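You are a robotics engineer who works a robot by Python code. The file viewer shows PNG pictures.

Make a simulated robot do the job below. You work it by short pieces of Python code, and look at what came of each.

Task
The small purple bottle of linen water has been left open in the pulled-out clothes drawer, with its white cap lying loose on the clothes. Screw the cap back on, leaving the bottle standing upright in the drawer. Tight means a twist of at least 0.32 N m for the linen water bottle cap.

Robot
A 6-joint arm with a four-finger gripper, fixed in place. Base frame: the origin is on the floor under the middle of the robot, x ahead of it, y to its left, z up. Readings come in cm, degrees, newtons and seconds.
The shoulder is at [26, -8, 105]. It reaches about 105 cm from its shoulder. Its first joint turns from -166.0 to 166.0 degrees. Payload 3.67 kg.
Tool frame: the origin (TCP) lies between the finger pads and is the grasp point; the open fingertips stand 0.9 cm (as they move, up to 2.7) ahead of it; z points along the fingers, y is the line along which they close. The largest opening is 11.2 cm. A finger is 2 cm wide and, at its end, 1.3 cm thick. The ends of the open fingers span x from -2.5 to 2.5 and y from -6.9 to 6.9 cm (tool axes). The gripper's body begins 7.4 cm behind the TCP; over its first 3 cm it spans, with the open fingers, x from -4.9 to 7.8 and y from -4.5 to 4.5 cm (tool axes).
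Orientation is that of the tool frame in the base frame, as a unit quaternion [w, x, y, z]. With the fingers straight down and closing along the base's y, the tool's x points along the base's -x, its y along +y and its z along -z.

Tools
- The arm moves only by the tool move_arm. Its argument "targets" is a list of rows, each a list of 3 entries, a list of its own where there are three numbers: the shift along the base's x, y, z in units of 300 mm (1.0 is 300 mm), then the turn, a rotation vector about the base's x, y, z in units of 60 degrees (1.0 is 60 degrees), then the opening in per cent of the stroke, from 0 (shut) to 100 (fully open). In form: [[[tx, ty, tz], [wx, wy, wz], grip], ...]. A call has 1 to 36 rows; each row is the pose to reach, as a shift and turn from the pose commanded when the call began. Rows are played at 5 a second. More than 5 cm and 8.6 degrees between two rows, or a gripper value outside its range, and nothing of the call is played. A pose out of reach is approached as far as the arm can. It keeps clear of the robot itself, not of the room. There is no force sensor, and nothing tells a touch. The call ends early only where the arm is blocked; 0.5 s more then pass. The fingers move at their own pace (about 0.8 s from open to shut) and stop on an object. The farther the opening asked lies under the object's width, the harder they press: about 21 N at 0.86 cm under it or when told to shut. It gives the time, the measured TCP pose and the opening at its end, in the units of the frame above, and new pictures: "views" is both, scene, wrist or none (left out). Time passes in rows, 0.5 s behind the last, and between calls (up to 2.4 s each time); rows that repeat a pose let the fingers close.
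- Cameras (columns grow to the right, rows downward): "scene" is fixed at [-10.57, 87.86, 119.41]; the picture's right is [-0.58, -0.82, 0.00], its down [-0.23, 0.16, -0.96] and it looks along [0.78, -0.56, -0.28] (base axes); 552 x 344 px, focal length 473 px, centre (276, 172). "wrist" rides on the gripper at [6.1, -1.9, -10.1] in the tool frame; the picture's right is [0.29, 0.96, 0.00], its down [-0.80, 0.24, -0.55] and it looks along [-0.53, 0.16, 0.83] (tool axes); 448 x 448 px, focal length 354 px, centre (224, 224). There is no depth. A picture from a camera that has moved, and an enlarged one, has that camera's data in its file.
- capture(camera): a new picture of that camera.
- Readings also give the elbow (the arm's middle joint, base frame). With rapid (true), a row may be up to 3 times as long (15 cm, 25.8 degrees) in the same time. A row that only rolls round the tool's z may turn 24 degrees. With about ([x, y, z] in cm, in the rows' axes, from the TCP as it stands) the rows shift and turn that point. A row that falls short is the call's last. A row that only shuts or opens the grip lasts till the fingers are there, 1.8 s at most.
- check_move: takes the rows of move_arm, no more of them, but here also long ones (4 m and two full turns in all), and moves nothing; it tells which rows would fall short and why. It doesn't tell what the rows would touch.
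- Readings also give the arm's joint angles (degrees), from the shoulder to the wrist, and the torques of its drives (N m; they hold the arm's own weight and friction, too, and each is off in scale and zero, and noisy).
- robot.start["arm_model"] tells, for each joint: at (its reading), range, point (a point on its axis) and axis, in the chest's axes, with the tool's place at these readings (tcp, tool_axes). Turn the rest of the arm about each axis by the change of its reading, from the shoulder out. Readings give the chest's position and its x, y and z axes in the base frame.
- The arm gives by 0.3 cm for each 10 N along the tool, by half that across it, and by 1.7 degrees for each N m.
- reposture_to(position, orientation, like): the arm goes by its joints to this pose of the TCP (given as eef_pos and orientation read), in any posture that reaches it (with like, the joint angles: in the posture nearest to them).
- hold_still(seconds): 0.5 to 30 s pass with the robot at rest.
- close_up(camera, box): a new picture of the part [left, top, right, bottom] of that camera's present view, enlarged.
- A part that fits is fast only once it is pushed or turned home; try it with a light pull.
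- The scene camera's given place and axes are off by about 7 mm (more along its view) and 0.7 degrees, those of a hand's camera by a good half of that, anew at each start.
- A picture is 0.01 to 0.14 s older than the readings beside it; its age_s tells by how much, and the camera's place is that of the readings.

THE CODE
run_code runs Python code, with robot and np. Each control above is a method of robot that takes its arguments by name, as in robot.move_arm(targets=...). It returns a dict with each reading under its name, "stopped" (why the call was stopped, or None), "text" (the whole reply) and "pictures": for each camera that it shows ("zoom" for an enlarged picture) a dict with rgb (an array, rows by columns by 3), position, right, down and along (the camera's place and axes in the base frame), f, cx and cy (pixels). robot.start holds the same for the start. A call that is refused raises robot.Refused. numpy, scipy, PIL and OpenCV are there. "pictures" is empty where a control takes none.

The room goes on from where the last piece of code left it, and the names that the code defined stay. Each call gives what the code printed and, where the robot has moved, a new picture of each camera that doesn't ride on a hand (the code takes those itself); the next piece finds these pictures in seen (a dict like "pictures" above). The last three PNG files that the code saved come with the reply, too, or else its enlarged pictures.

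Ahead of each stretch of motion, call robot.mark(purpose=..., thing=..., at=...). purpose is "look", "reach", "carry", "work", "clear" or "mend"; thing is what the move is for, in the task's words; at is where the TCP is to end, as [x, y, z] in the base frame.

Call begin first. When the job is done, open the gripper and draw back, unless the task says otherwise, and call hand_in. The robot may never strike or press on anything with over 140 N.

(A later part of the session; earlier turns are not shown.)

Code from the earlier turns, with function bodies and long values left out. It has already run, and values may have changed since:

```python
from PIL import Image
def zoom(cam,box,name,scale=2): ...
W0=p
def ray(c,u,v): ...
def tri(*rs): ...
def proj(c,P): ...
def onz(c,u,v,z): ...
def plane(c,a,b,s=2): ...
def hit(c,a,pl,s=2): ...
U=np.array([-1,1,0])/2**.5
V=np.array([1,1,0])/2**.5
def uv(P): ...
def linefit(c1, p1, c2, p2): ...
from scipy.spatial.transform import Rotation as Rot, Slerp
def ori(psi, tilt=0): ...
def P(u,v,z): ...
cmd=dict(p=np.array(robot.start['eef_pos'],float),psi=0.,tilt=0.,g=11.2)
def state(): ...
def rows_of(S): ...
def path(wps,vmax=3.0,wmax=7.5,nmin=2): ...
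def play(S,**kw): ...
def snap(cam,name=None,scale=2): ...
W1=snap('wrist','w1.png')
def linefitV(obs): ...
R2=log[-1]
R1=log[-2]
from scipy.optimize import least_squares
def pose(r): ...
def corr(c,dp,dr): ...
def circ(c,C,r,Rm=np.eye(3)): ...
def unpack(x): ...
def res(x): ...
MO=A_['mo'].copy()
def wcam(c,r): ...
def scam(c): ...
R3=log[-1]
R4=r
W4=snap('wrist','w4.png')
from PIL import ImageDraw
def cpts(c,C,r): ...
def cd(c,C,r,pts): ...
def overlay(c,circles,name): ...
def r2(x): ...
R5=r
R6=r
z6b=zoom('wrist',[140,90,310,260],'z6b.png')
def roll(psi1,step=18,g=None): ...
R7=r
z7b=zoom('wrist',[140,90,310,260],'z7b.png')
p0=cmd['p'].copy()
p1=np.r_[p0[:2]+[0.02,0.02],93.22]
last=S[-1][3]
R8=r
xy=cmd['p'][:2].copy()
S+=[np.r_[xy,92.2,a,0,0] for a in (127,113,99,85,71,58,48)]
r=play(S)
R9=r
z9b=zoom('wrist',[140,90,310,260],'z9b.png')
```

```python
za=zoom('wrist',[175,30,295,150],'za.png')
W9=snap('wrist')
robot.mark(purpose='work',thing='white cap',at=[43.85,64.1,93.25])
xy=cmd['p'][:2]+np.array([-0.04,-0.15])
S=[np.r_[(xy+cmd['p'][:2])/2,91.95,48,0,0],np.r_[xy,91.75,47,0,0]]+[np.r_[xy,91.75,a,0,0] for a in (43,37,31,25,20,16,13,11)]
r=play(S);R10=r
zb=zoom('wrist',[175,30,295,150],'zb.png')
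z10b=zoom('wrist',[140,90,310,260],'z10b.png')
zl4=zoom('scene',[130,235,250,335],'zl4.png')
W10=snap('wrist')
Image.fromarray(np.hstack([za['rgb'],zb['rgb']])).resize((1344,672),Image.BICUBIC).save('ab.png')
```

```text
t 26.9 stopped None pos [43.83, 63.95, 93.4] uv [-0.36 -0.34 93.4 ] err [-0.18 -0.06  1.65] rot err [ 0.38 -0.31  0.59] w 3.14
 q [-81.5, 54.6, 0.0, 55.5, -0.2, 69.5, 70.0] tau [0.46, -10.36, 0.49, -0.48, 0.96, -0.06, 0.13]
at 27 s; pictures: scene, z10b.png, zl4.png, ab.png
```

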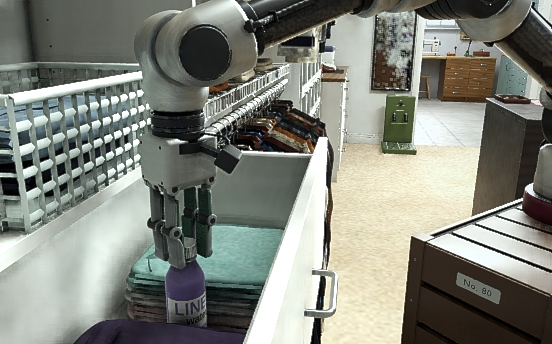

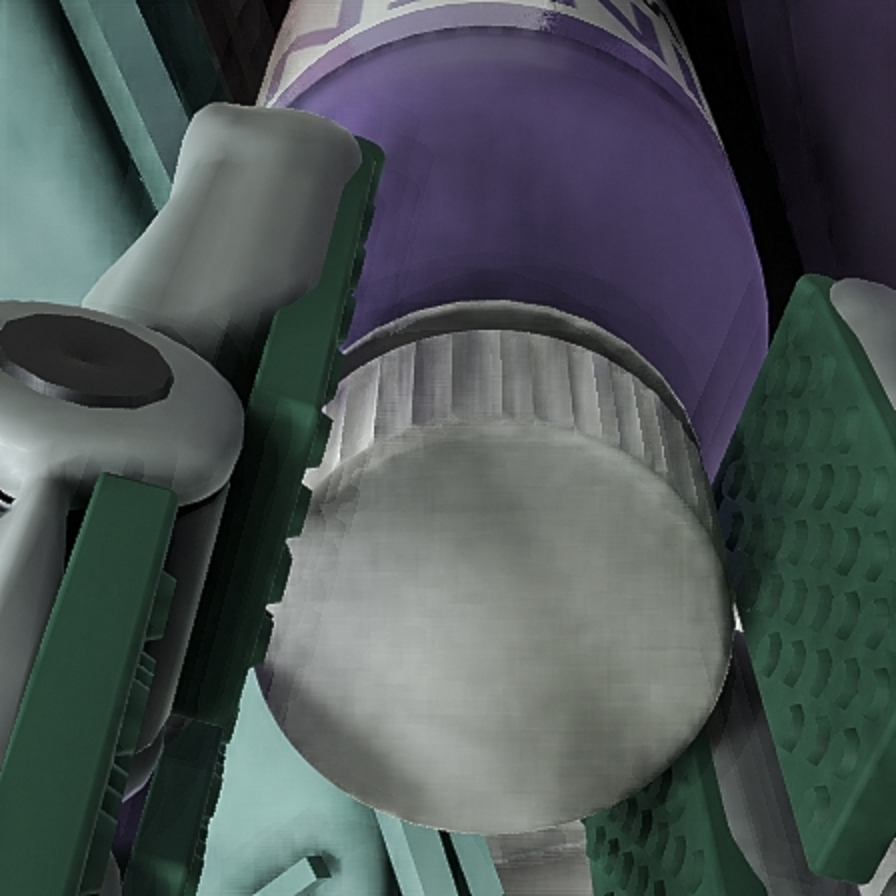

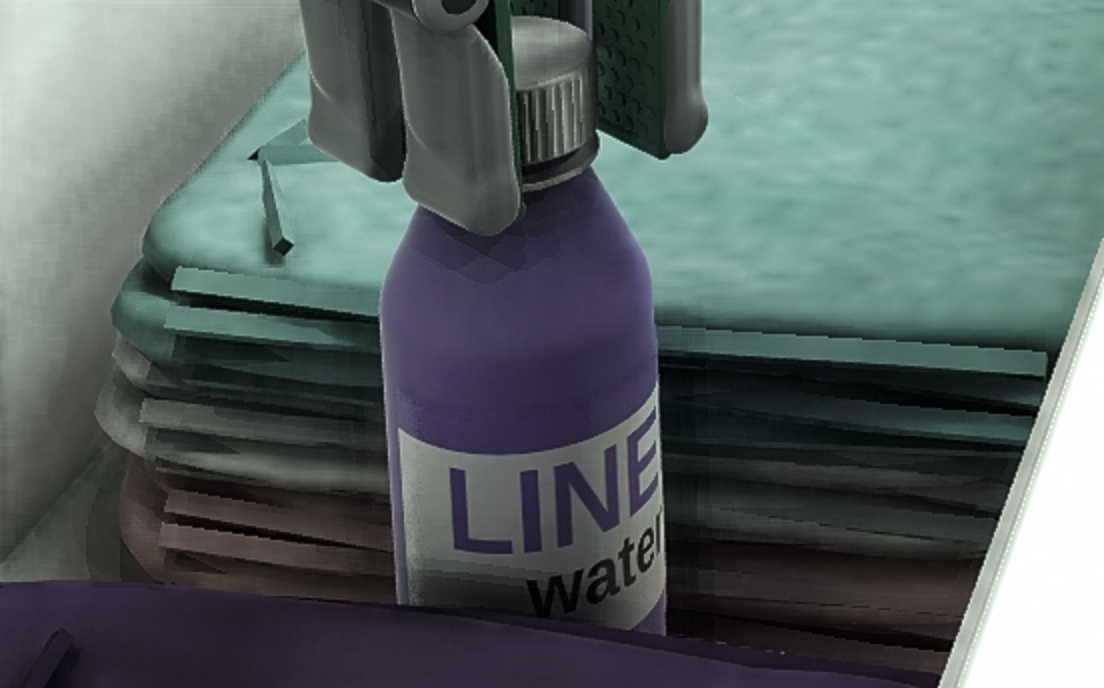

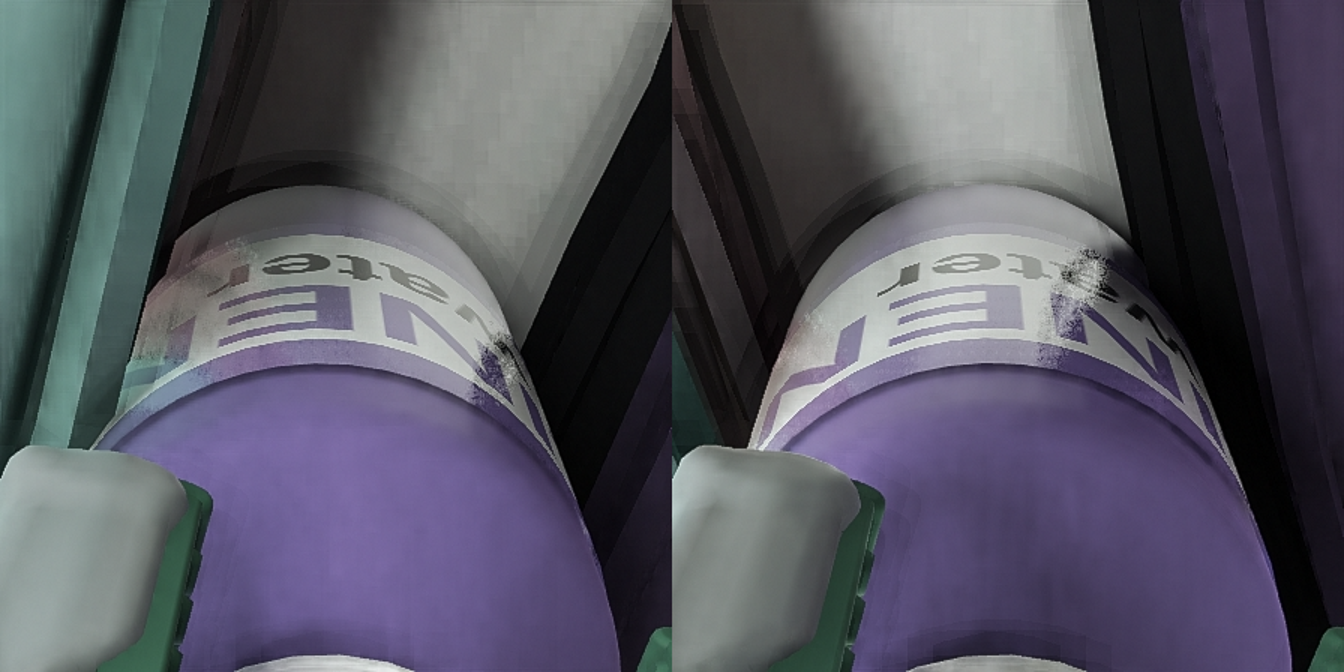

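```python
for i in range(2):
    h=robot.hold_still(seconds=0.5);print(h['time_s'],h['eef_pos'],h['orientation'],h['joint angles'],h['joint torques'])
am=robot.start['arm_model']
def fk(q):
    Rm=np.eye(3);t=np.zeros(3);axs=[];pts=[]
    for i in range(7):
        a=np.array(am['axis'][i]);p_=np.array(am['point'][i])
        axs.append(Rm@a);pts.append(Rm@p_+t)
        if np.linalg.norm(a)<.5: continue
        Ri=Rot.from_rotvec(a/np.linalg.norm(a)*(q[i]-am['at'][i]),degrees=True).as_matrix()
        t=t+Rm@(p_-Ri@p_);Rm=Rm@Ri
    tcp=Rm@np.array(am['tcp'])+t
    J=np.array([np.r_[np.cross(a,(tcp-p_)/100),a] for a,p_ in zip(axs,pts)])
    return tcp,Rm@np.array(am['tool_axes']).T,J
for r_,psi in [(R2,145),(R3,145),(R4,148),(R5,148),(R6,128),(R7,-86),(R8,148),(R9,48),(R10,11)]:
    t,Rm,J=fk(r_['joint angles']);print(psi,Rot.from_matrix(Rm@ori(psi).as_matrix().T).as_rotvec(degrees=True).round(2),(Rot.from_matrix(pose(r_)[1])*ori(psi).inv()).as_rotvec(degrees=True).round(2),r_['joint torques'])
print(J.round(3))
```

```text
27.4 [43.82, 63.96, 93.39] [0.003, -0.098, 0.995, 0.003] [-81.6, 54.6, 0.0, 55.4, -0.3, 69.5, 70.4] [0.33, -10.55, 0.71, -0.25, 1.0, -0.02, 0.22]
27.9 [43.82, 63.96, 93.39] [0.003, -0.098, 0.995, 0.003] [-81.6, 54.6, 0.0, 55.4, -0.3, 69.5, 70.5] [0.32, -10.75, 0.14, -0.59, 0.97, -0.05, 0.18]
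145 [-0.1   0.07  0.06] [-0.26  0.32  0.09] [0.29, -23.22, 0.41, -14.57, -0.85, -0.28, 0.13]
145 [-0.1   0.06  0.05] [-0.15  0.29  0.09] [0.95, -23.07, 0.28, -13.62, -0.68, -0.15, 0.06]
148 [ 0.08  0.02 -0.12] [-0.16  0.28 -0.05] [1.54, -25.87, 0.36, -15.46, -0.83, -0.17, 0.06]
148 [ 0.08  0.02 -0.23] [-0.08  0.14 -0.16] [0.37, -23.69, 0.79, -14.63, -0.87, 0.05, 0.13]
128 [ 0.36 -0.12  0.11] [0.26 0.   0.05] [1.33, -20.54, 0.44, -9.52, -0.34, -0.11, 0.1]
-86 [ 0.07 -0.07  0.31] [-0.01  0.16  0.3 ] [2.32, -22.64, 0.56, -12.45, -0.67, -0.36, 0.07]
148 [0.08 0.02 0.17] [0.03 0.11 0.31] [1.16, -25.44, 0.53, -16.62, -0.86, -0.29, 0.19]
48 [ 0.35 -0.21  0.54] [ 0.3  -0.12  0.41] [1.21, -15.29, 1.19, -4.24, 0.46, 0.08, 0.07]
11 [ 0.43 -0.32  0.58] [ 0.38 -0.31  0.59] [0.46, -10.36, 0.49, -0.48, 0.96, -0.06, 0.13]
[[ 0.719 -0.178  0.001  0.001  0.001 -1.   ]
 [-0.016 -0.113 -0.738 -0.989  0.148 -0.001]
 [-0.     0.     0.     0.     0.     0.   ]
 [-0.048 -0.324 -0.369 -0.989  0.148 -0.001]
 [-0.222  0.009 -0.066  0.139  0.929 -0.343]
 [-0.035 -0.234 -0.002 -0.989  0.147 -0.004]
 [-0.    -0.    -0.     0.006  0.008 -1.   ]]
at 28 s; pictures: scene
```

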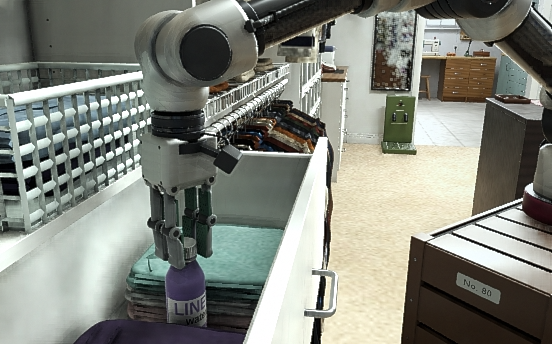

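```python
import cv2
zc=zoom('wrist',[175,30,295,150],'zc.png');z11b=zoom('wrist',[140,90,310,260],'z11b.png');W11=snap('wrist','w11.png')
def shift(a,b,box):
    x0,y0,x1,y1=box
    f=lambda im:cv2.GaussianBlur(cv2.cvtColor(im['rgb'],cv2.COLOR_RGB2GRAY).astype(np.float32),(0,0),1.0)
    A=f(a);B=f(b);T=A[y0:y1,x0:x1];m=12
    xs,ys=max(0,x0-m),max(0,y0-m)
    R=cv2.matchTemplate(B[ys:y1+m,xs:x1+m],T,cv2.TM_CCOEFF_NORMED);j,i=np.unravel_index(R.argmax(),R.shape)
    sub=lambda l,c,r:0.5*(l-r)/(l-2*c+r)
    dx=sub(*R[j,i-1:i+2]) if 0<i<R.shape[1]-1 else 0;dy=sub(*R[j-1:j+2,i]) if 0<j<R.shape[0]-1 else 0
    return np.round([xs+i+dx-x0,ys+j+dy-y0,R.max()],2)
print('label a->b',shift(za,zb,(150,165,240,225)),'b->c',shift(zb,zc,(150,165,240,225)))
print('ribs',shift(z9b,z10b,(200,160,300,215)),shift(z10b,z11b,(200,160,300,215)))
for bx in [(15,15,110,90),(330,15,430,110),(130,15,200,80),(170,270,250,350)]: print(bx,shift(W10,W11,bx))
```

```text
label a->b [-1.41 -0.42  0.8 ] b->c [0.23 0.09 1.  ]
ribs [5.45 0.82 0.53] [-0.01  0.02  1.  ]
(15, 15, 110, 90) [-0.47  2.97  0.99]
(330, 15, 430, 110) [ 0.13 -2.54  0.98]
(130, 15, 200, 80) [-1.1   1.25  0.99]
(170, 270, 250, 350) [0.95 0.94 0.99]
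at 28 s; pictures: zc.png, z11b.png, w11.png
```

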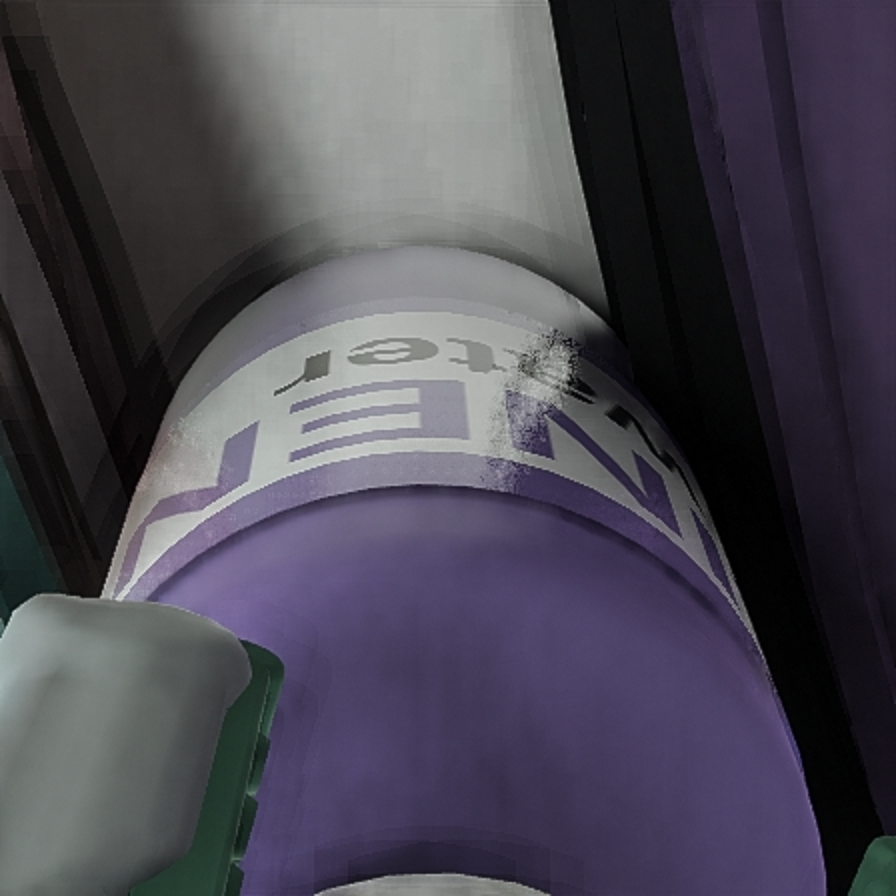

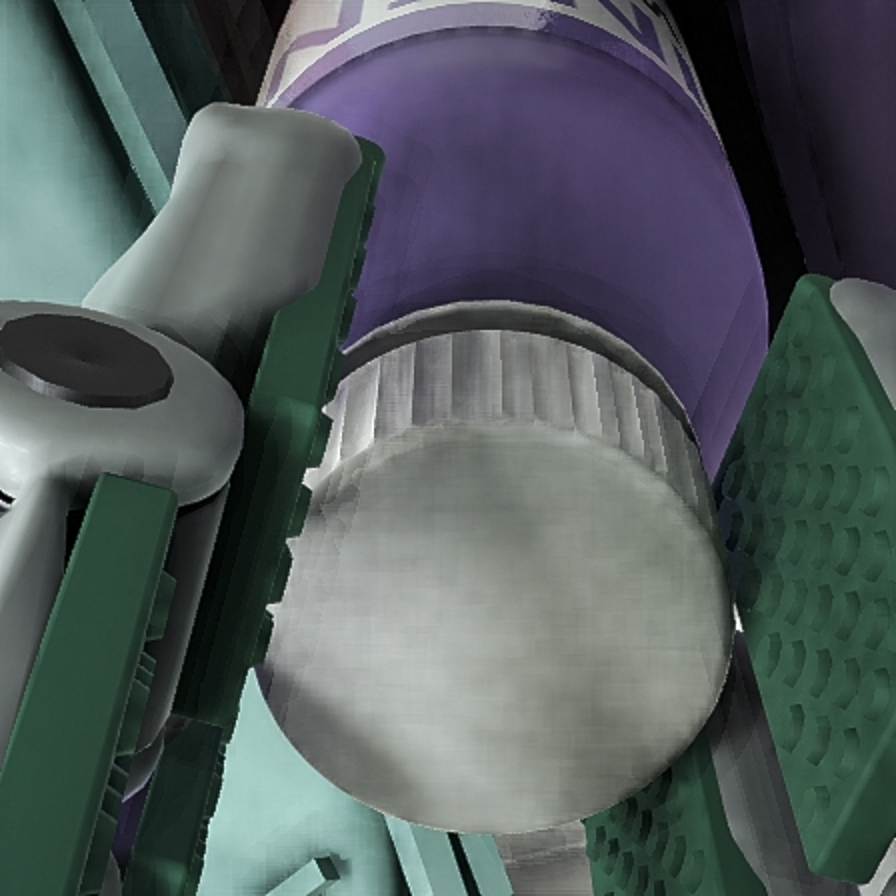

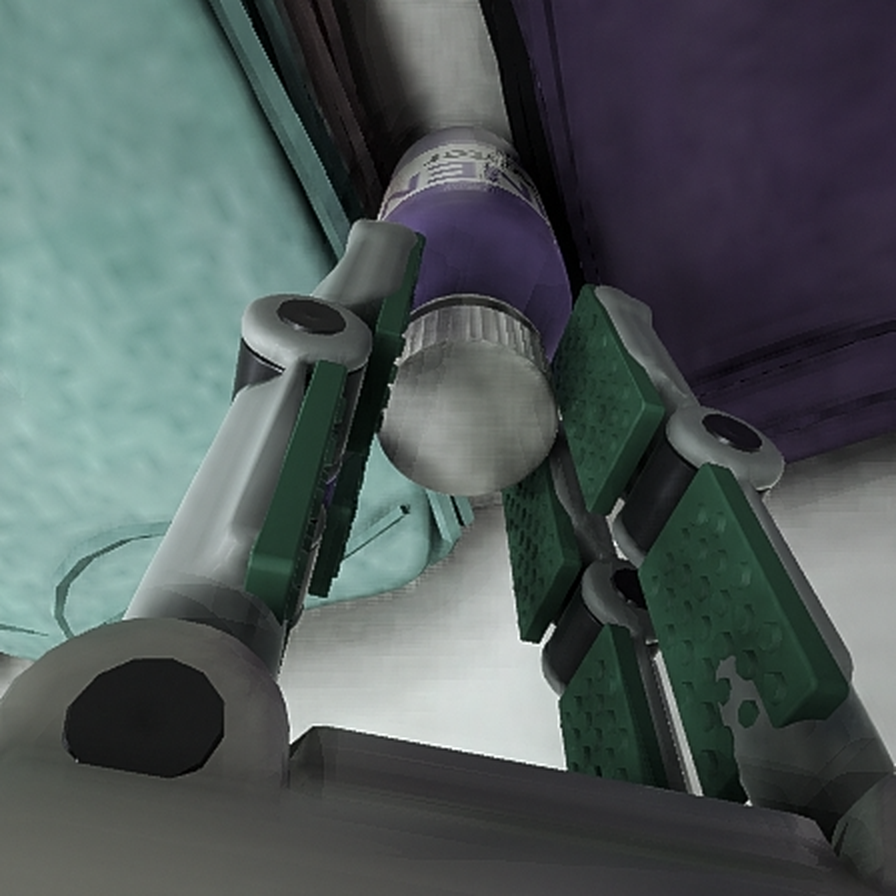

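```python
print('ages',W10['age_s'],W9['age_s'],z6b['age_s'],z7b['age_s'],W11['age_s'])
robot.mark(purpose='mend',thing='white cap',at=[43.83,63.97,94.0])
xy0=cmd['p'][:2].copy();xy=np.array([44.03,64.12]);a0=cmd['psi']
S=[np.r_[(xy0+xy)/2,92.5,a0,0,0],np.r_[xy,93.15,a0,0,0],np.r_[xy,93.15,a0,0,4.8],np.r_[xy,93.8,a0+8,0,4.8]]
S+=[np.r_[xy,93.8,a,0,4.8] for a in (38,60,82,104,125,141,148,148)]+[np.r_[xy,93.8,148,0,0]]
r=play(S);R12=r
z12a=zoom('scene',[140,215,232,272],'z12a.png')
z12b=zoom('wrist',[140,90,310,260],'z12b.png')
zl5=zoom('scene',[130,235,250,335],'zl5.png')
zd=robot.close_up(camera='wrist',box=[175,30,295,150])['pictures']['zoom']
```

```text
ages 0.05 0.044 0.049 0.024 0.039
t 31.4 stopped None pos [43.82, 64.01, 93.82] uv [-0.31 -0.31 93.82] err [-0.21 -0.11  0.02] rot err [-0.22  0.06 -0.05] w 3.14
 q [-81.5, 54.6, 0.0, 54.3, -0.1, 71.2, -66.5] tau [0.45, -26.34, 0.62, -17.19, -0.97, -0.19, 0.19]
at 31 s; pictures: scene, z12a.png, z12b.png, zl5.png
```

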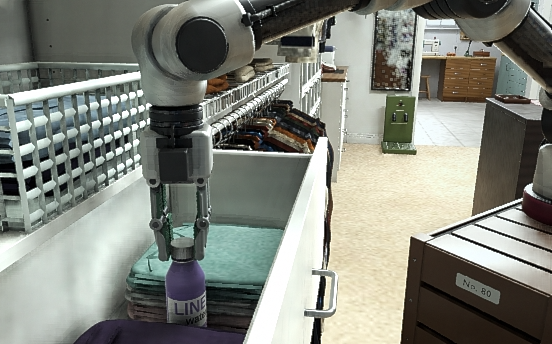

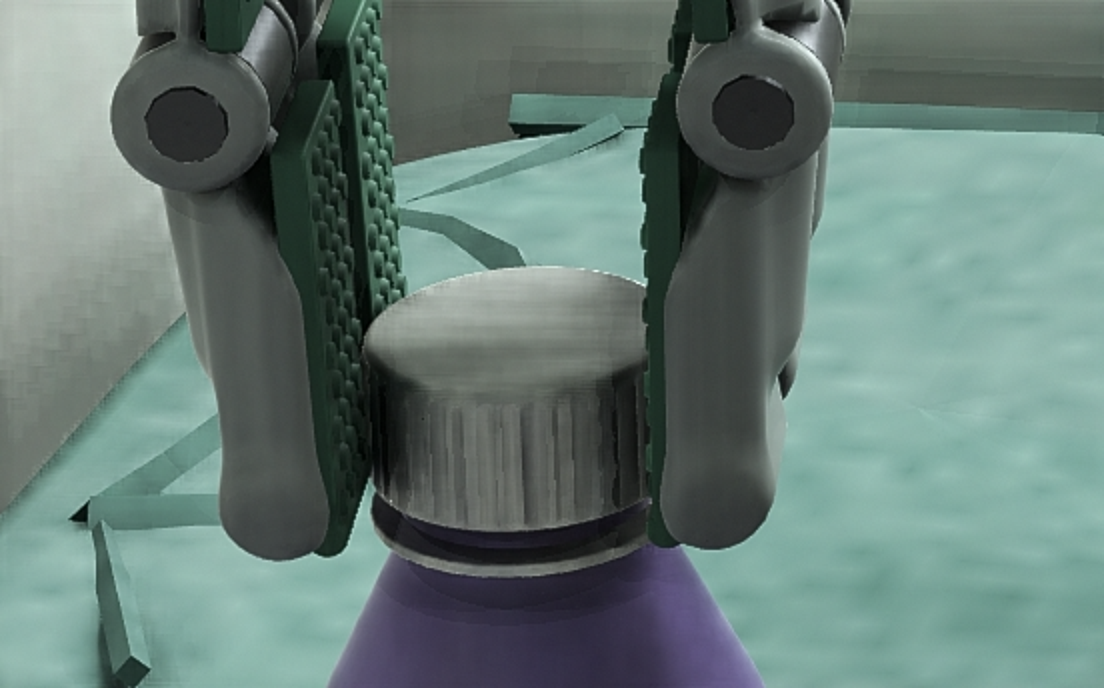

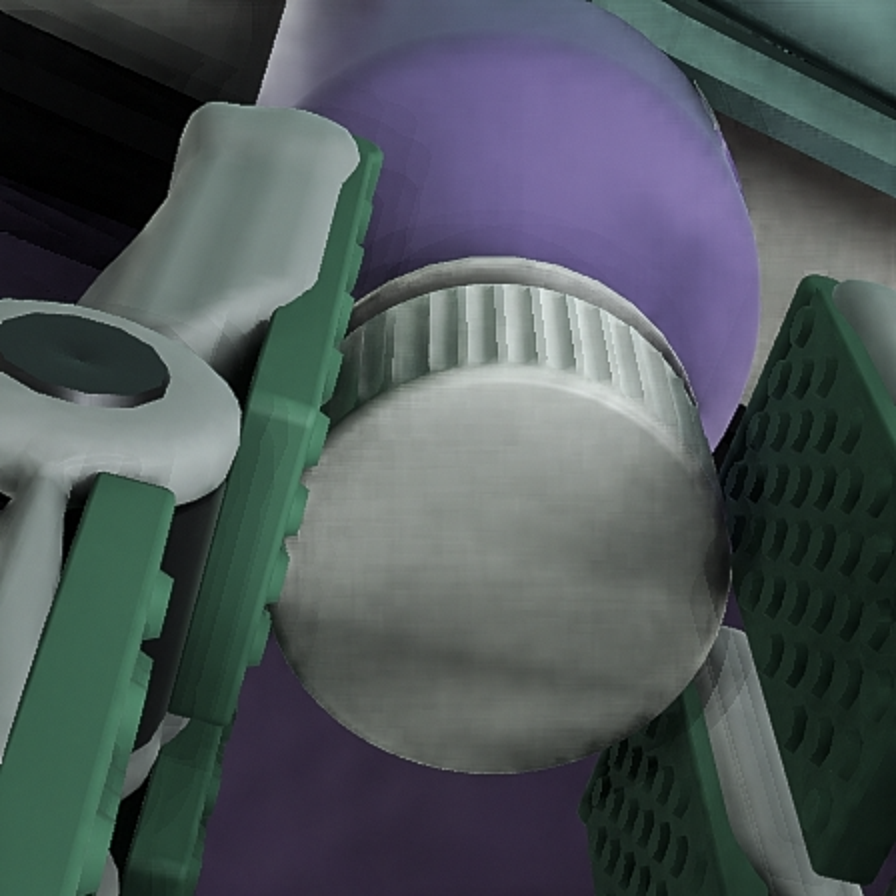

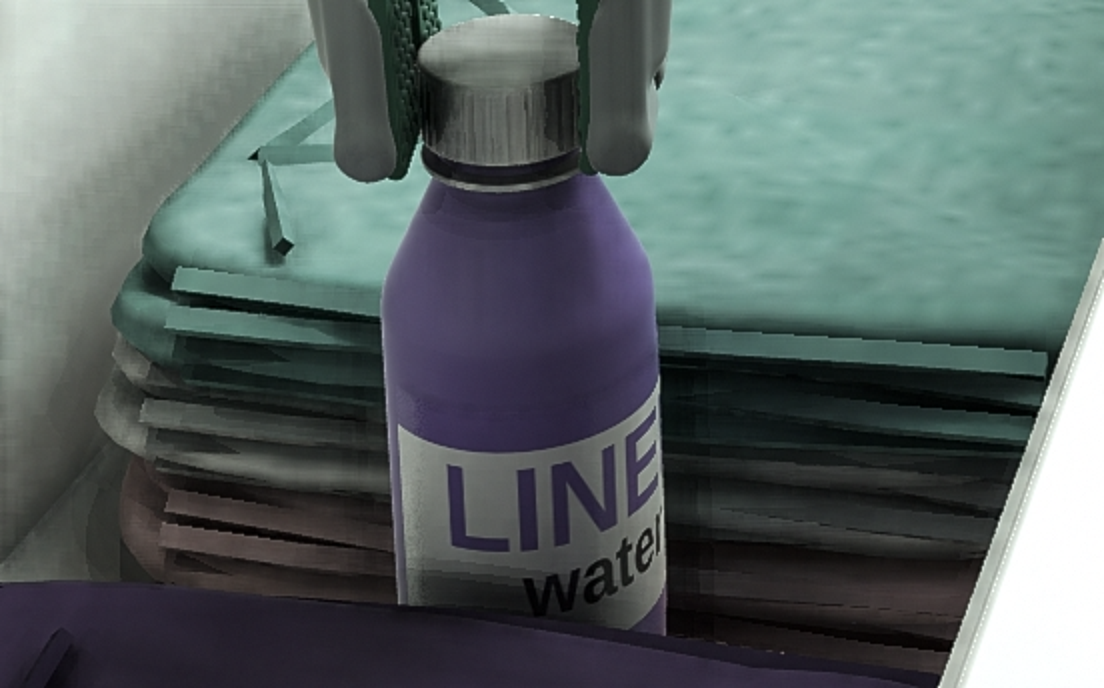

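```python
robot.mark(purpose='work',thing='white cap',at=[43.83,63.97,93.75])
xy=cmd['p'][:2]+[0,-0.08]
S=[np.r_[xy,93.2,148,0,0],np.r_[xy,92.7,148,0,0],np.r_[xy,92.55,143,0,0]]
S+=[np.r_[xy,92.55,a,0,0] for a in (131,117,105,98)]
r=play(S);R13=r
W13=snap('wrist')
z13b=zoom('wrist',[140,90,310,260],'z13b.png')
zl6=zoom('scene',[130,235,250,335],'zl6.png')
ze=robot.close_up(camera='wrist',box=[175,30,295,150])['pictures']['zoom']
Image.fromarray(np.hstack([zd['rgb'],ze['rgb']])).resize((1344,672),Image.BICUBIC).save('ab.png')
```

```text
t 33.2 stopped None pos [43.85, 63.83, 93.95] uv [-0.46 -0.41 93.95] err [-0.18 -0.21  1.4 ] rot err [-0.06 -0.25  0.28] w 3.14
 q [-81.5, 54.5, 0.0, 54.8, -0.2, 70.6, -16.7] tau [-0.32, -12.74, 0.14, -2.88, 0.62, -0.54, 0.19]
at 33 s; pictures: scene, z13b.png, zl6.png, ab.png
```

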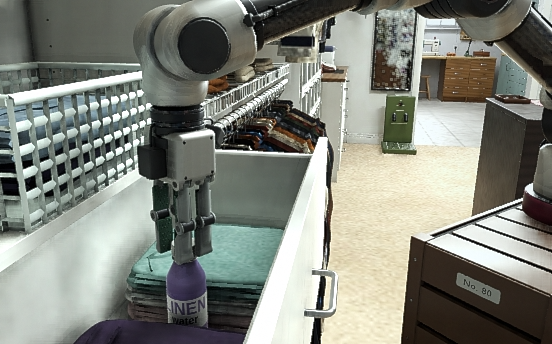

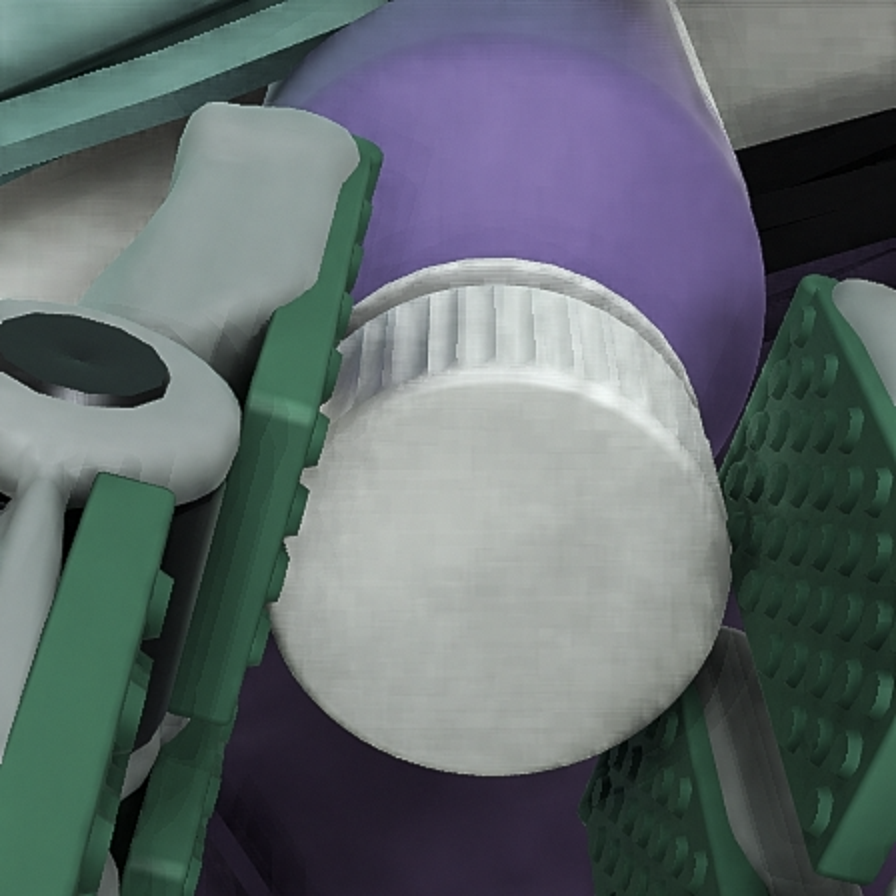

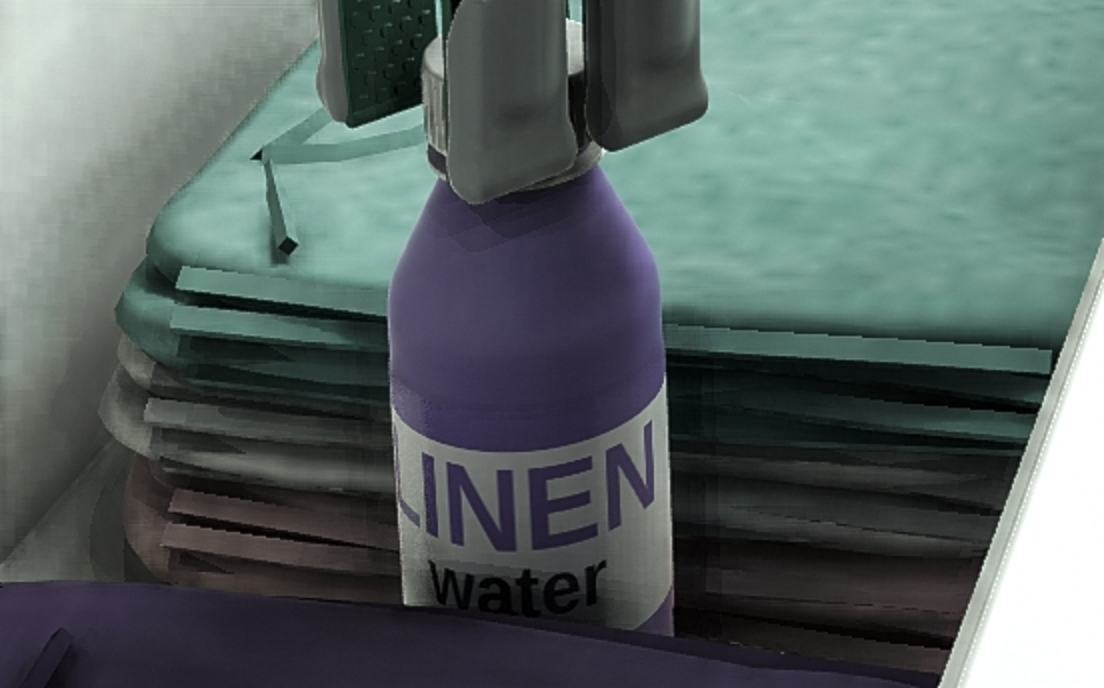

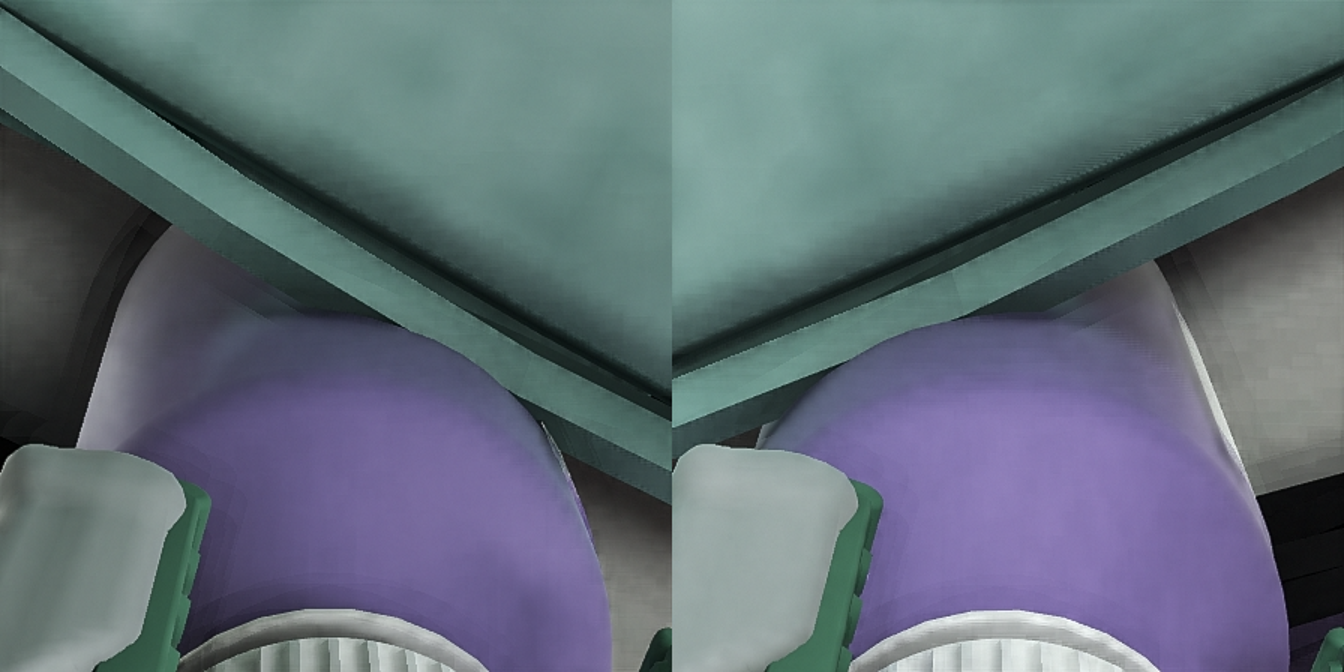

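```python
def label_strip(z):
    # unwrap the bottle's side at label height from a scene close-up
    c=scam(z);g=z['rgb'].astype(np.float32)
    return c,g
LB=[160,275,215,330]
la=robot.close_up(camera='scene',box=LB)['pictures']['zoom']
robot.mark(purpose='work',thing='white cap',at=[43.83,63.9,93.9])
xy=cmd['p'][:2]+[0,0.04]
S=[np.r_[xy,92.25,98,0,0],np.r_[xy,92.25,98,0,0]]+[np.r_[xy,92.25,a,0,0] for a in (75,52)]
r=play(S);R14=r
W14=snap('wrist')
z14b=zoom('wrist',[140,90,310,260],'z14b.png')
zl7=zoom('scene',[130,235,250,335],'zl7.png')
lb=robot.close_up(camera='scene',box=LB)['pictures']['zoom']
print(W14['age_s'],lb['age_s'])
Image.fromarray(np.vstack([la['rgb'],lb['rgb']])).resize((1104,1376),Image.BICUBIC).save('ab.png')
```

```text
t 34.4 stopped None pos [43.85, 63.9, 93.8] uv [-0.41 -0.36 93.8 ] err [-0.18 -0.18  1.55] rot err [ 0.56 -0.11  0.46] w 3.14
 q [-81.5, 54.4, 0.0, 55.0, 0.0, 70.1, 29.1] tau [0.49, -10.29, 0.56, -0.76, 0.66, -0.2, 0.16]
0.037 0.087
at 34 s; pictures: scene, z14b.png, zl7.png, ab.png
```

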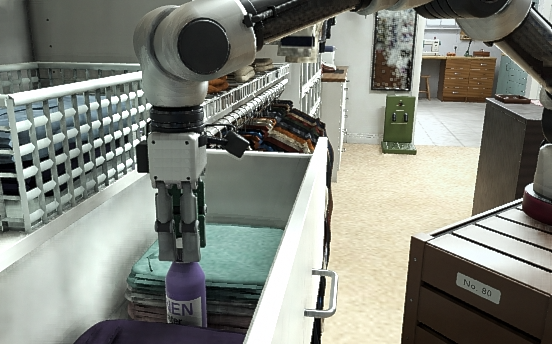

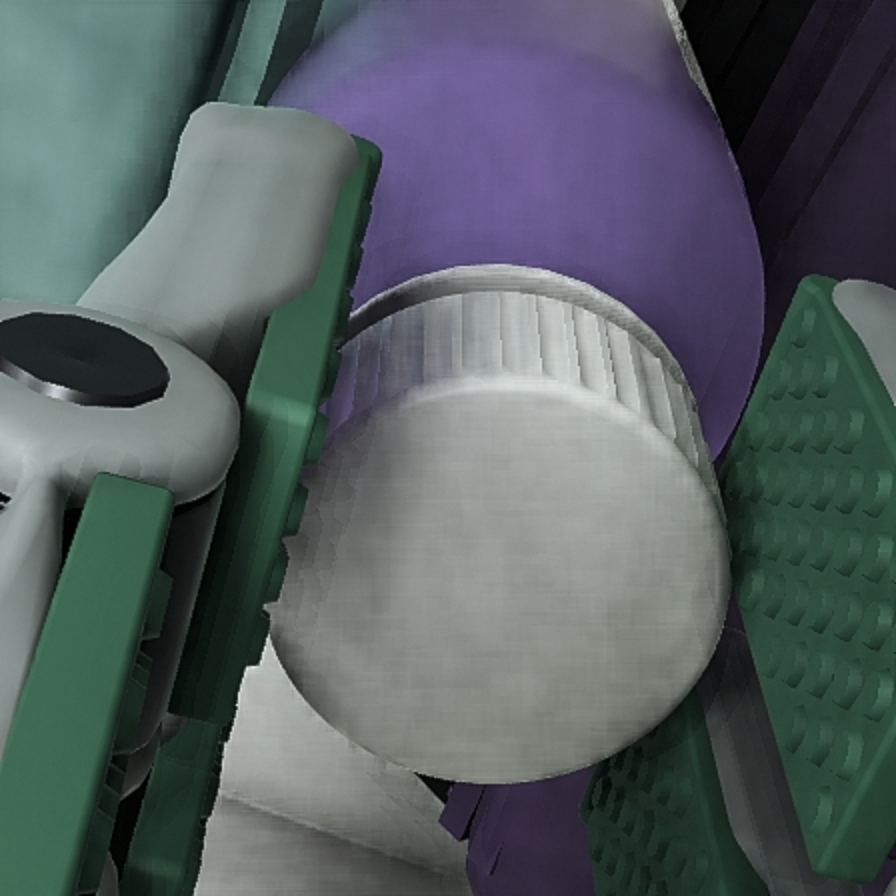

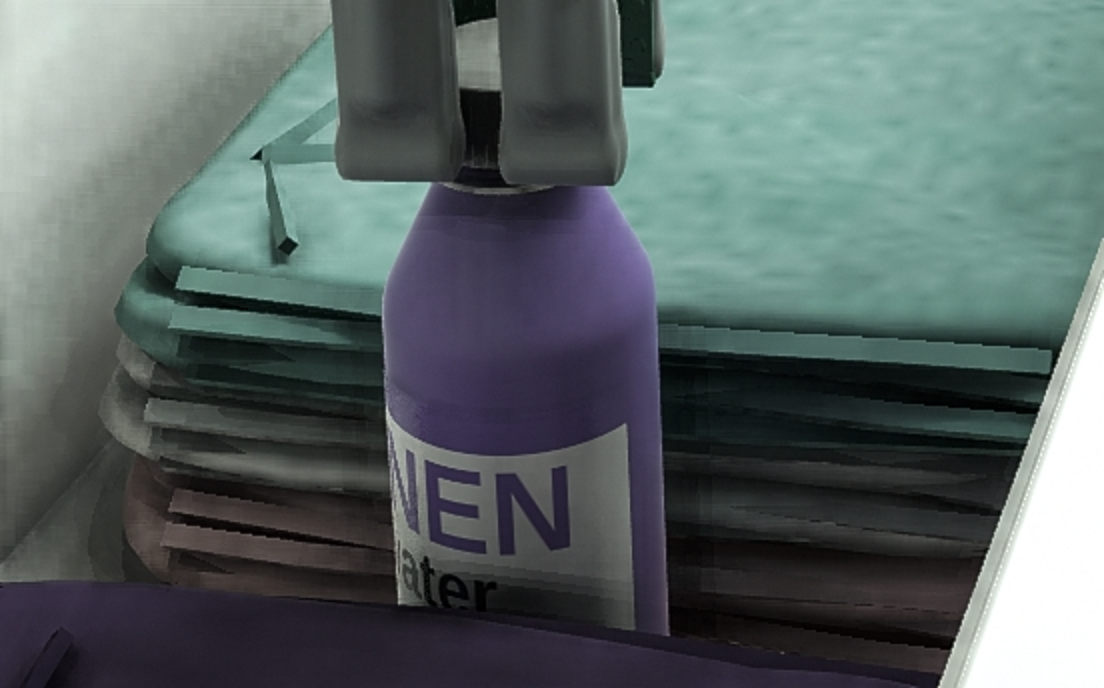

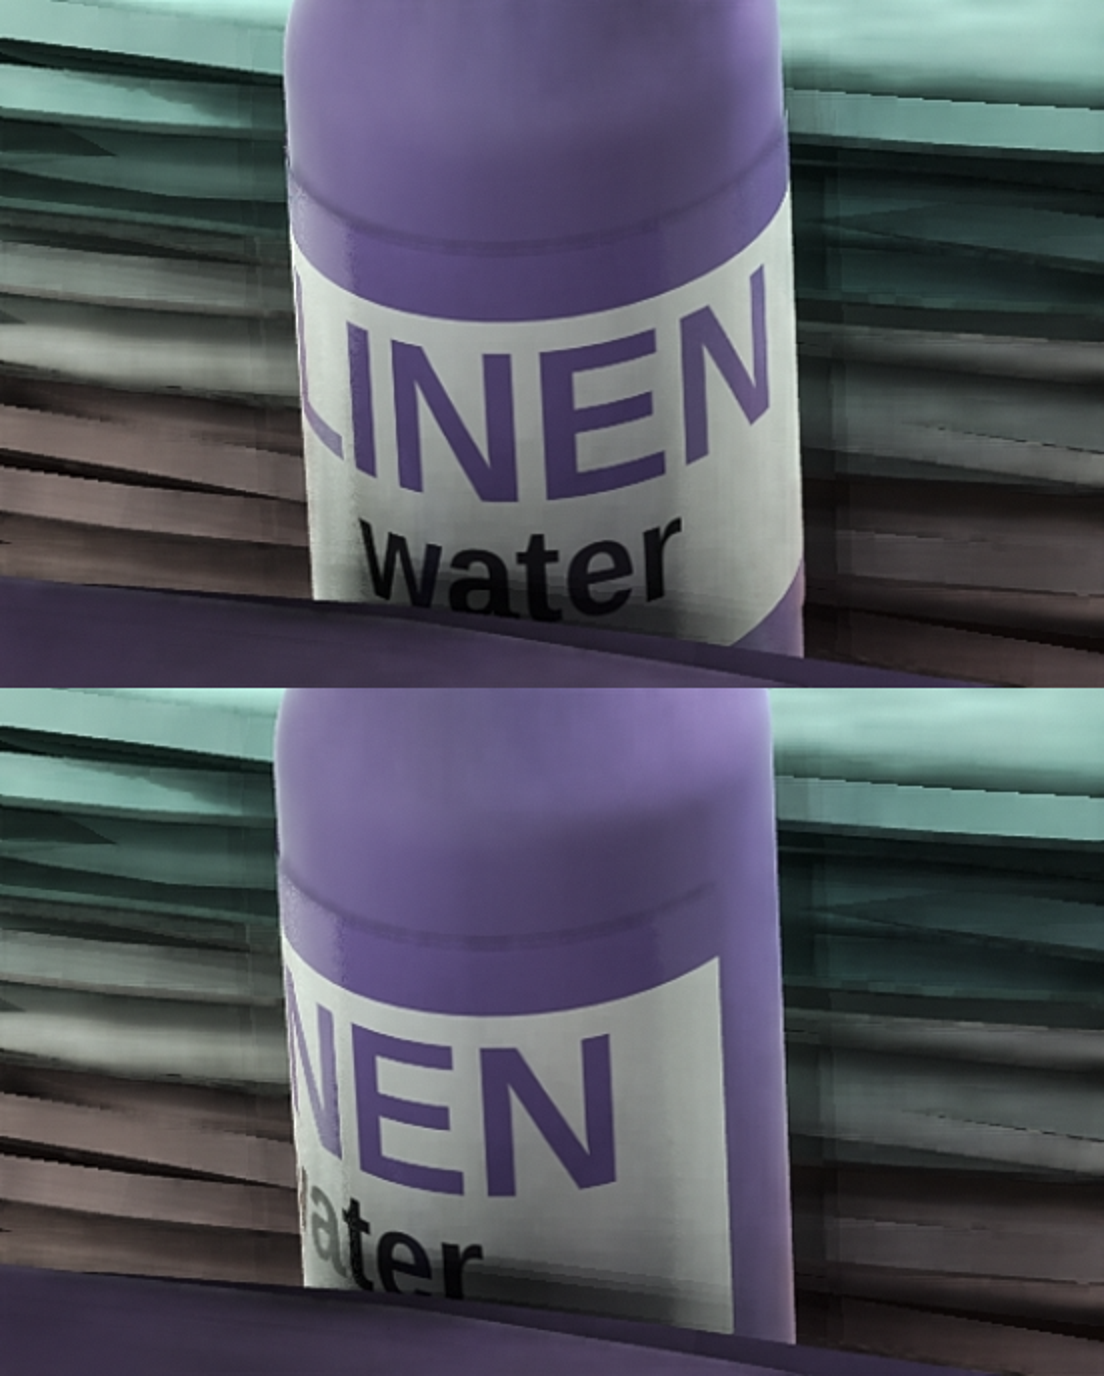

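```python
def uvM(Q): Q=np.asarray(Q);return np.array([(Q-MO)@U,(Q-MO)@V,Q[2]]).round(2)
def ortho(c,z,name,ur=(-34,36),vr=(-20,18),s=14):
    us=np.arange(ur[1],ur[0],-1/s);vs=np.arange(vr[1],vr[0],-1/s)
    UU,VV=np.meshgrid(us,vs);Q=MO*[1,1,0]+UU[...,None]*U+VV[...,None]*V+[0,0,z]
    p=proj(c,Q).astype(np.float32)-0.5
    im=cv2.remap(c['rgb'],p[...,0],p[...,1],cv2.INTER_CUBIC)
    im=Image.fromarray(np.clip(255*(im/255.)**0.7,0,255).astype(np.uint8));d=ImageDraw.Draw(im)
    for u in range(-30,36,5): x=(ur[1]-u)*s;d.line([x,0,x,8],fill='red');d.text((x+2,8),str(u),fill='red')
    for v in range(-15,18,5): y=(vr[1]-v)*s;d.line([0,y,8,y],fill='red');d.text((10,y-5),str(v),fill='red')
    if name: im.save(name)
    return im
a=ortho(wcam(W0,robot.start),85,None);b=ortho(wcam(W0,robot.start),76.8,None)
Image.fromarray(np.vstack([np.array(a),np.array(b)])).save('o1.png')
a=ortho(wcam(W4,R4),82.3,None);b=ortho(wcam(W4,R4),76.8,None)
Image.fromarray(np.vstack([np.array(a),np.array(b)])).save('o2.png')
a=ortho(wcam(W1,R1),82.3,None);b=ortho(wcam(W1,R1),76.8,None)
Image.fromarray(np.vstack([np.array(a),np.array(b)])).save('o3.png')
```

```text
at 34 s; pictures: o1.png, o2.png, o3.png
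```

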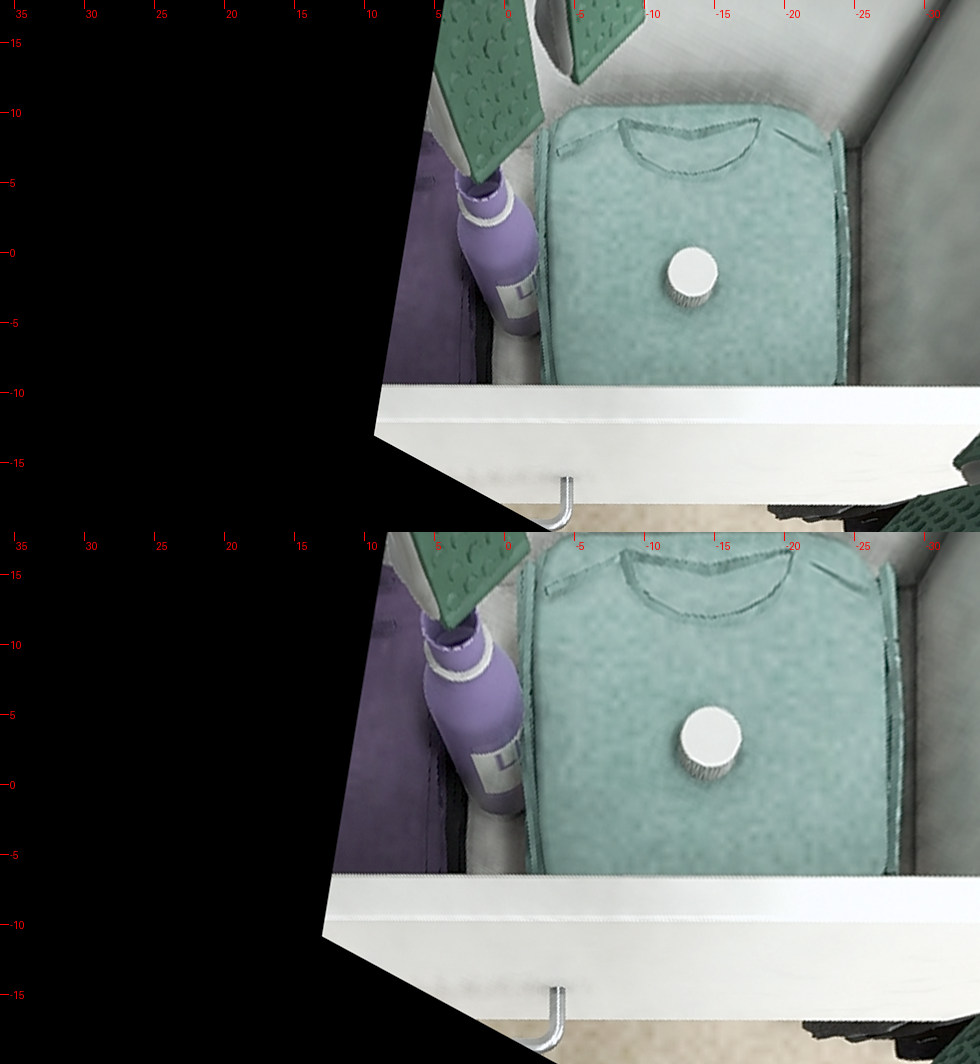

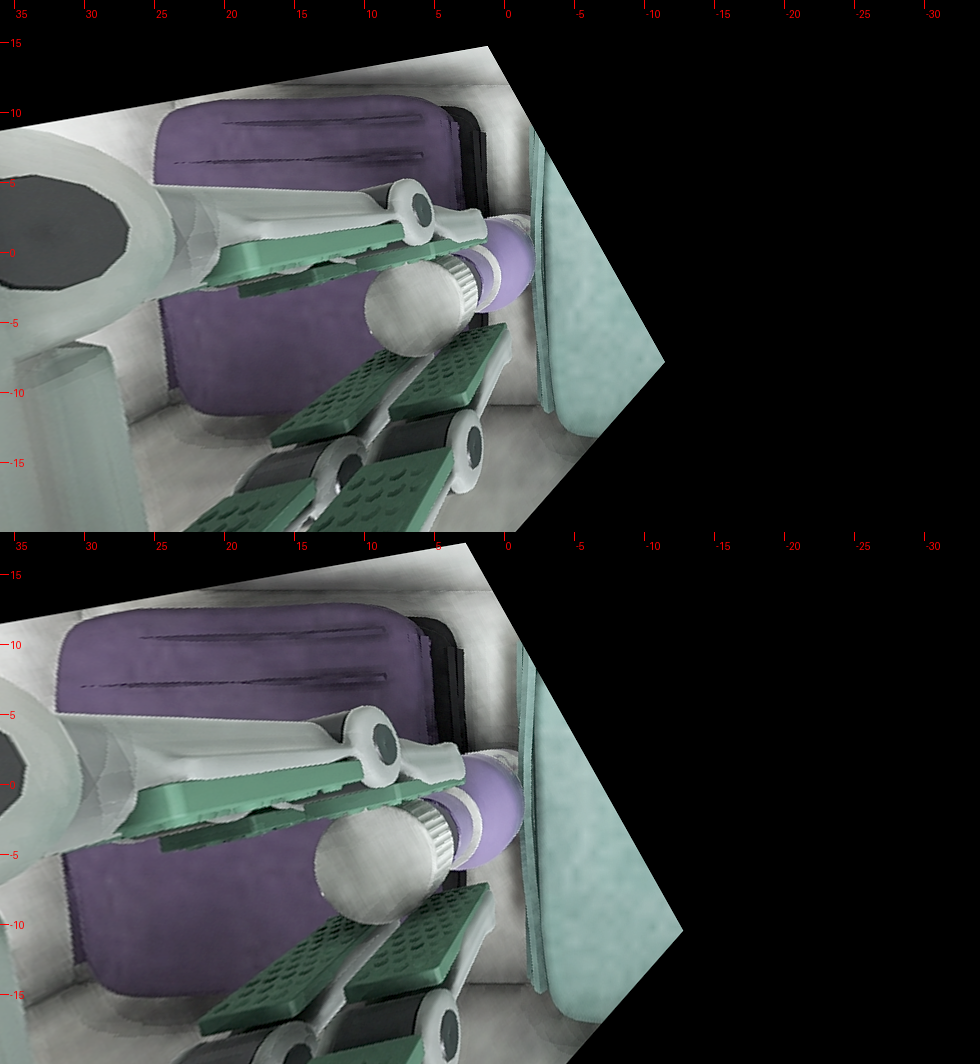

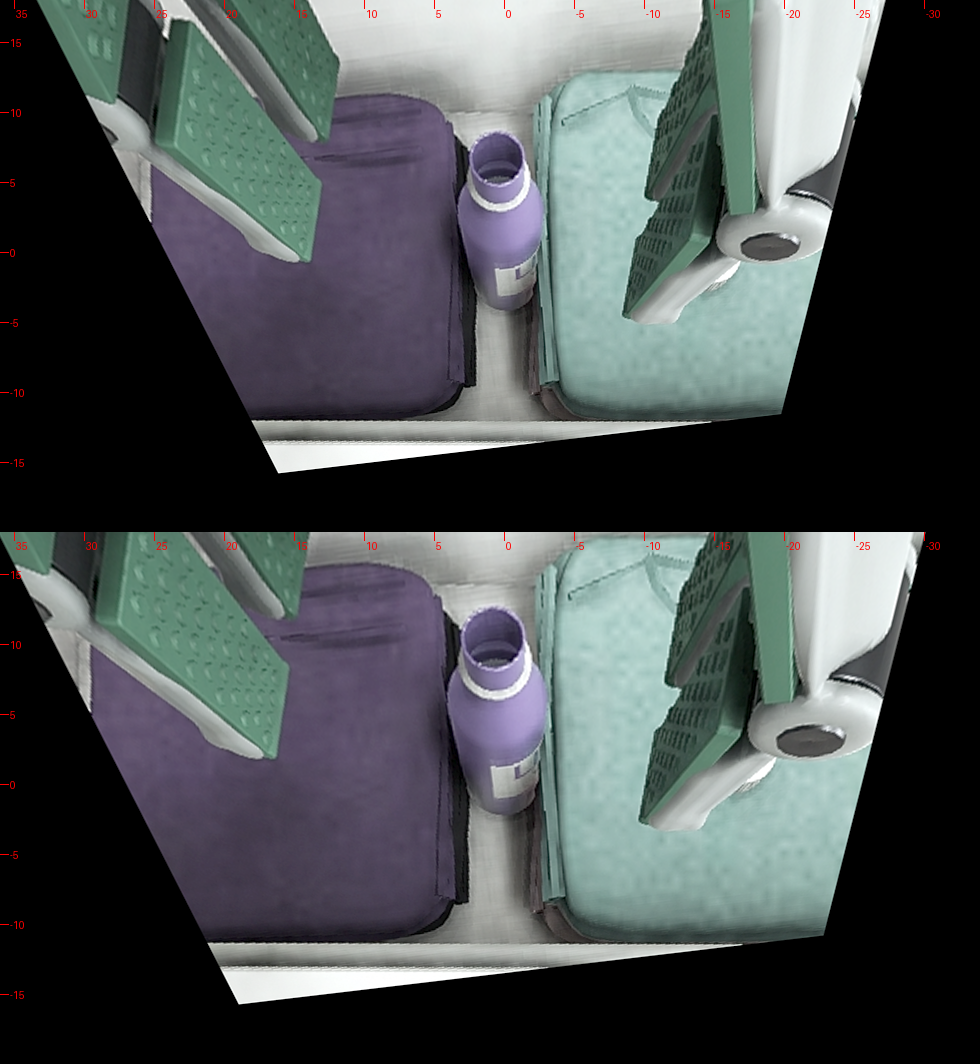

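```python
h=robot.hold_still(seconds=0.6);print(h['time_s'],h['eef_pos'],h['orientation'],h['joint angles'],h['joint torques']);HA=h
WA=snap('wrist')
robot.mark(purpose='work',thing='white cap',at=[43.83,63.95,93.8])
xy=cmd['p'][:2]+[0,0.04]
r=play([np.r_[xy,93.0,52,0,0],np.r_[xy,93.6,52,0,0],np.r_[xy,93.6,52,0,0],np.r_[xy,93.6,52,0,0]]);RB=r
WB=snap('wrist','wb.png')
def yawdiff(a,b,ra,mask=None):
    # turn of the hand about the vertical between two wrist pictures, from the stacks' tops
    c=wcam(a,ra);f=lambda im:cv2.cvtColor(im['rgb'],cv2.COLOR_RGB2GRAY)
    cl=cv2.createCLAHE(3,(4,4));A=cv2.GaussianBlur(cl.apply(f(a)),(0,0),1);B=cv2.GaussianBlur(cl.apply(f(b)),(0,0),1)
    m=np.zeros_like(A);m[8:100,8:180]=1;m[8:135,300:440]=1;m[100:300,8:70]=1;m[135:200,390:440]=1
    p0=cv2.goodFeaturesToTrack(A,200,0.02,6,mask=m);p1,st,_=cv2.calcOpticalFlowPyrLK(A,B,p0,None,winSize=(25,25),maxLevel=2)
    p0=p0[st==1];p1=p1[st==1]
    X=np.array([onz(c,u+.5,v+.5,84) for u,v in p0]);T=pose(ra)[0]
    def rs(x):
        Rm=Rot.from_rotvec(x[:3],degrees=True).as_matrix()
        return np.r_[(proj(c,(X-T-x[3:])@Rm+T)-.5-p1).ravel(),x[:2]/.5,x[3:]/.3]
    s=least_squares(rs,np.zeros(6),loss='soft_l1',f_scale=.3);return s.x.round(2),len(p0),np.median(abs(s.fun)).round(2)
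print('14->A',yawdiff(W14,WA,HA));print('A->B',yawdiff(WA,WB,HA));print('10->11',yawdiff(W10,W11,R10))
```

```text
35.0 [43.86, 63.91, 93.8] [0.002, -0.441, 0.898, 0.003] [-81.5, 54.4, 0.0, 55.0, -0.1, 70.1, 29.2] [1.04, -10.34, 0.65, -0.31, 0.71, -0.34, 0.18]
t 35.8 stopped None pos [43.85, 63.9, 93.81] uv [-0.41 -0.36 93.81] err [-0.18 -0.22  0.21] rot err [ 0.15 -0.05  0.1 ] w 3.14
 q [-81.5, 54.2, 0.0, 55.3, -0.1, 70.1, 29.5] tau [0.23, -24.31, 0.7, -13.28, -0.57, -0.02, 0.08]
14->A (array([-0.01, -0.09, -0.2 , -0.02,  0.01, -0.02]), 200, np.float64(0.13))
A->B (array([-0.08, -0.02, -0.2 , -0.02, -0.  , -0.02]), 200, np.float64(0.33))
10->11 (array([ 0.27, -0.21, -0.73, -0.04, -0.06, -0.02]), 200, np.float64(0.32))
at 36 s; pictures: scene, wb.png
```

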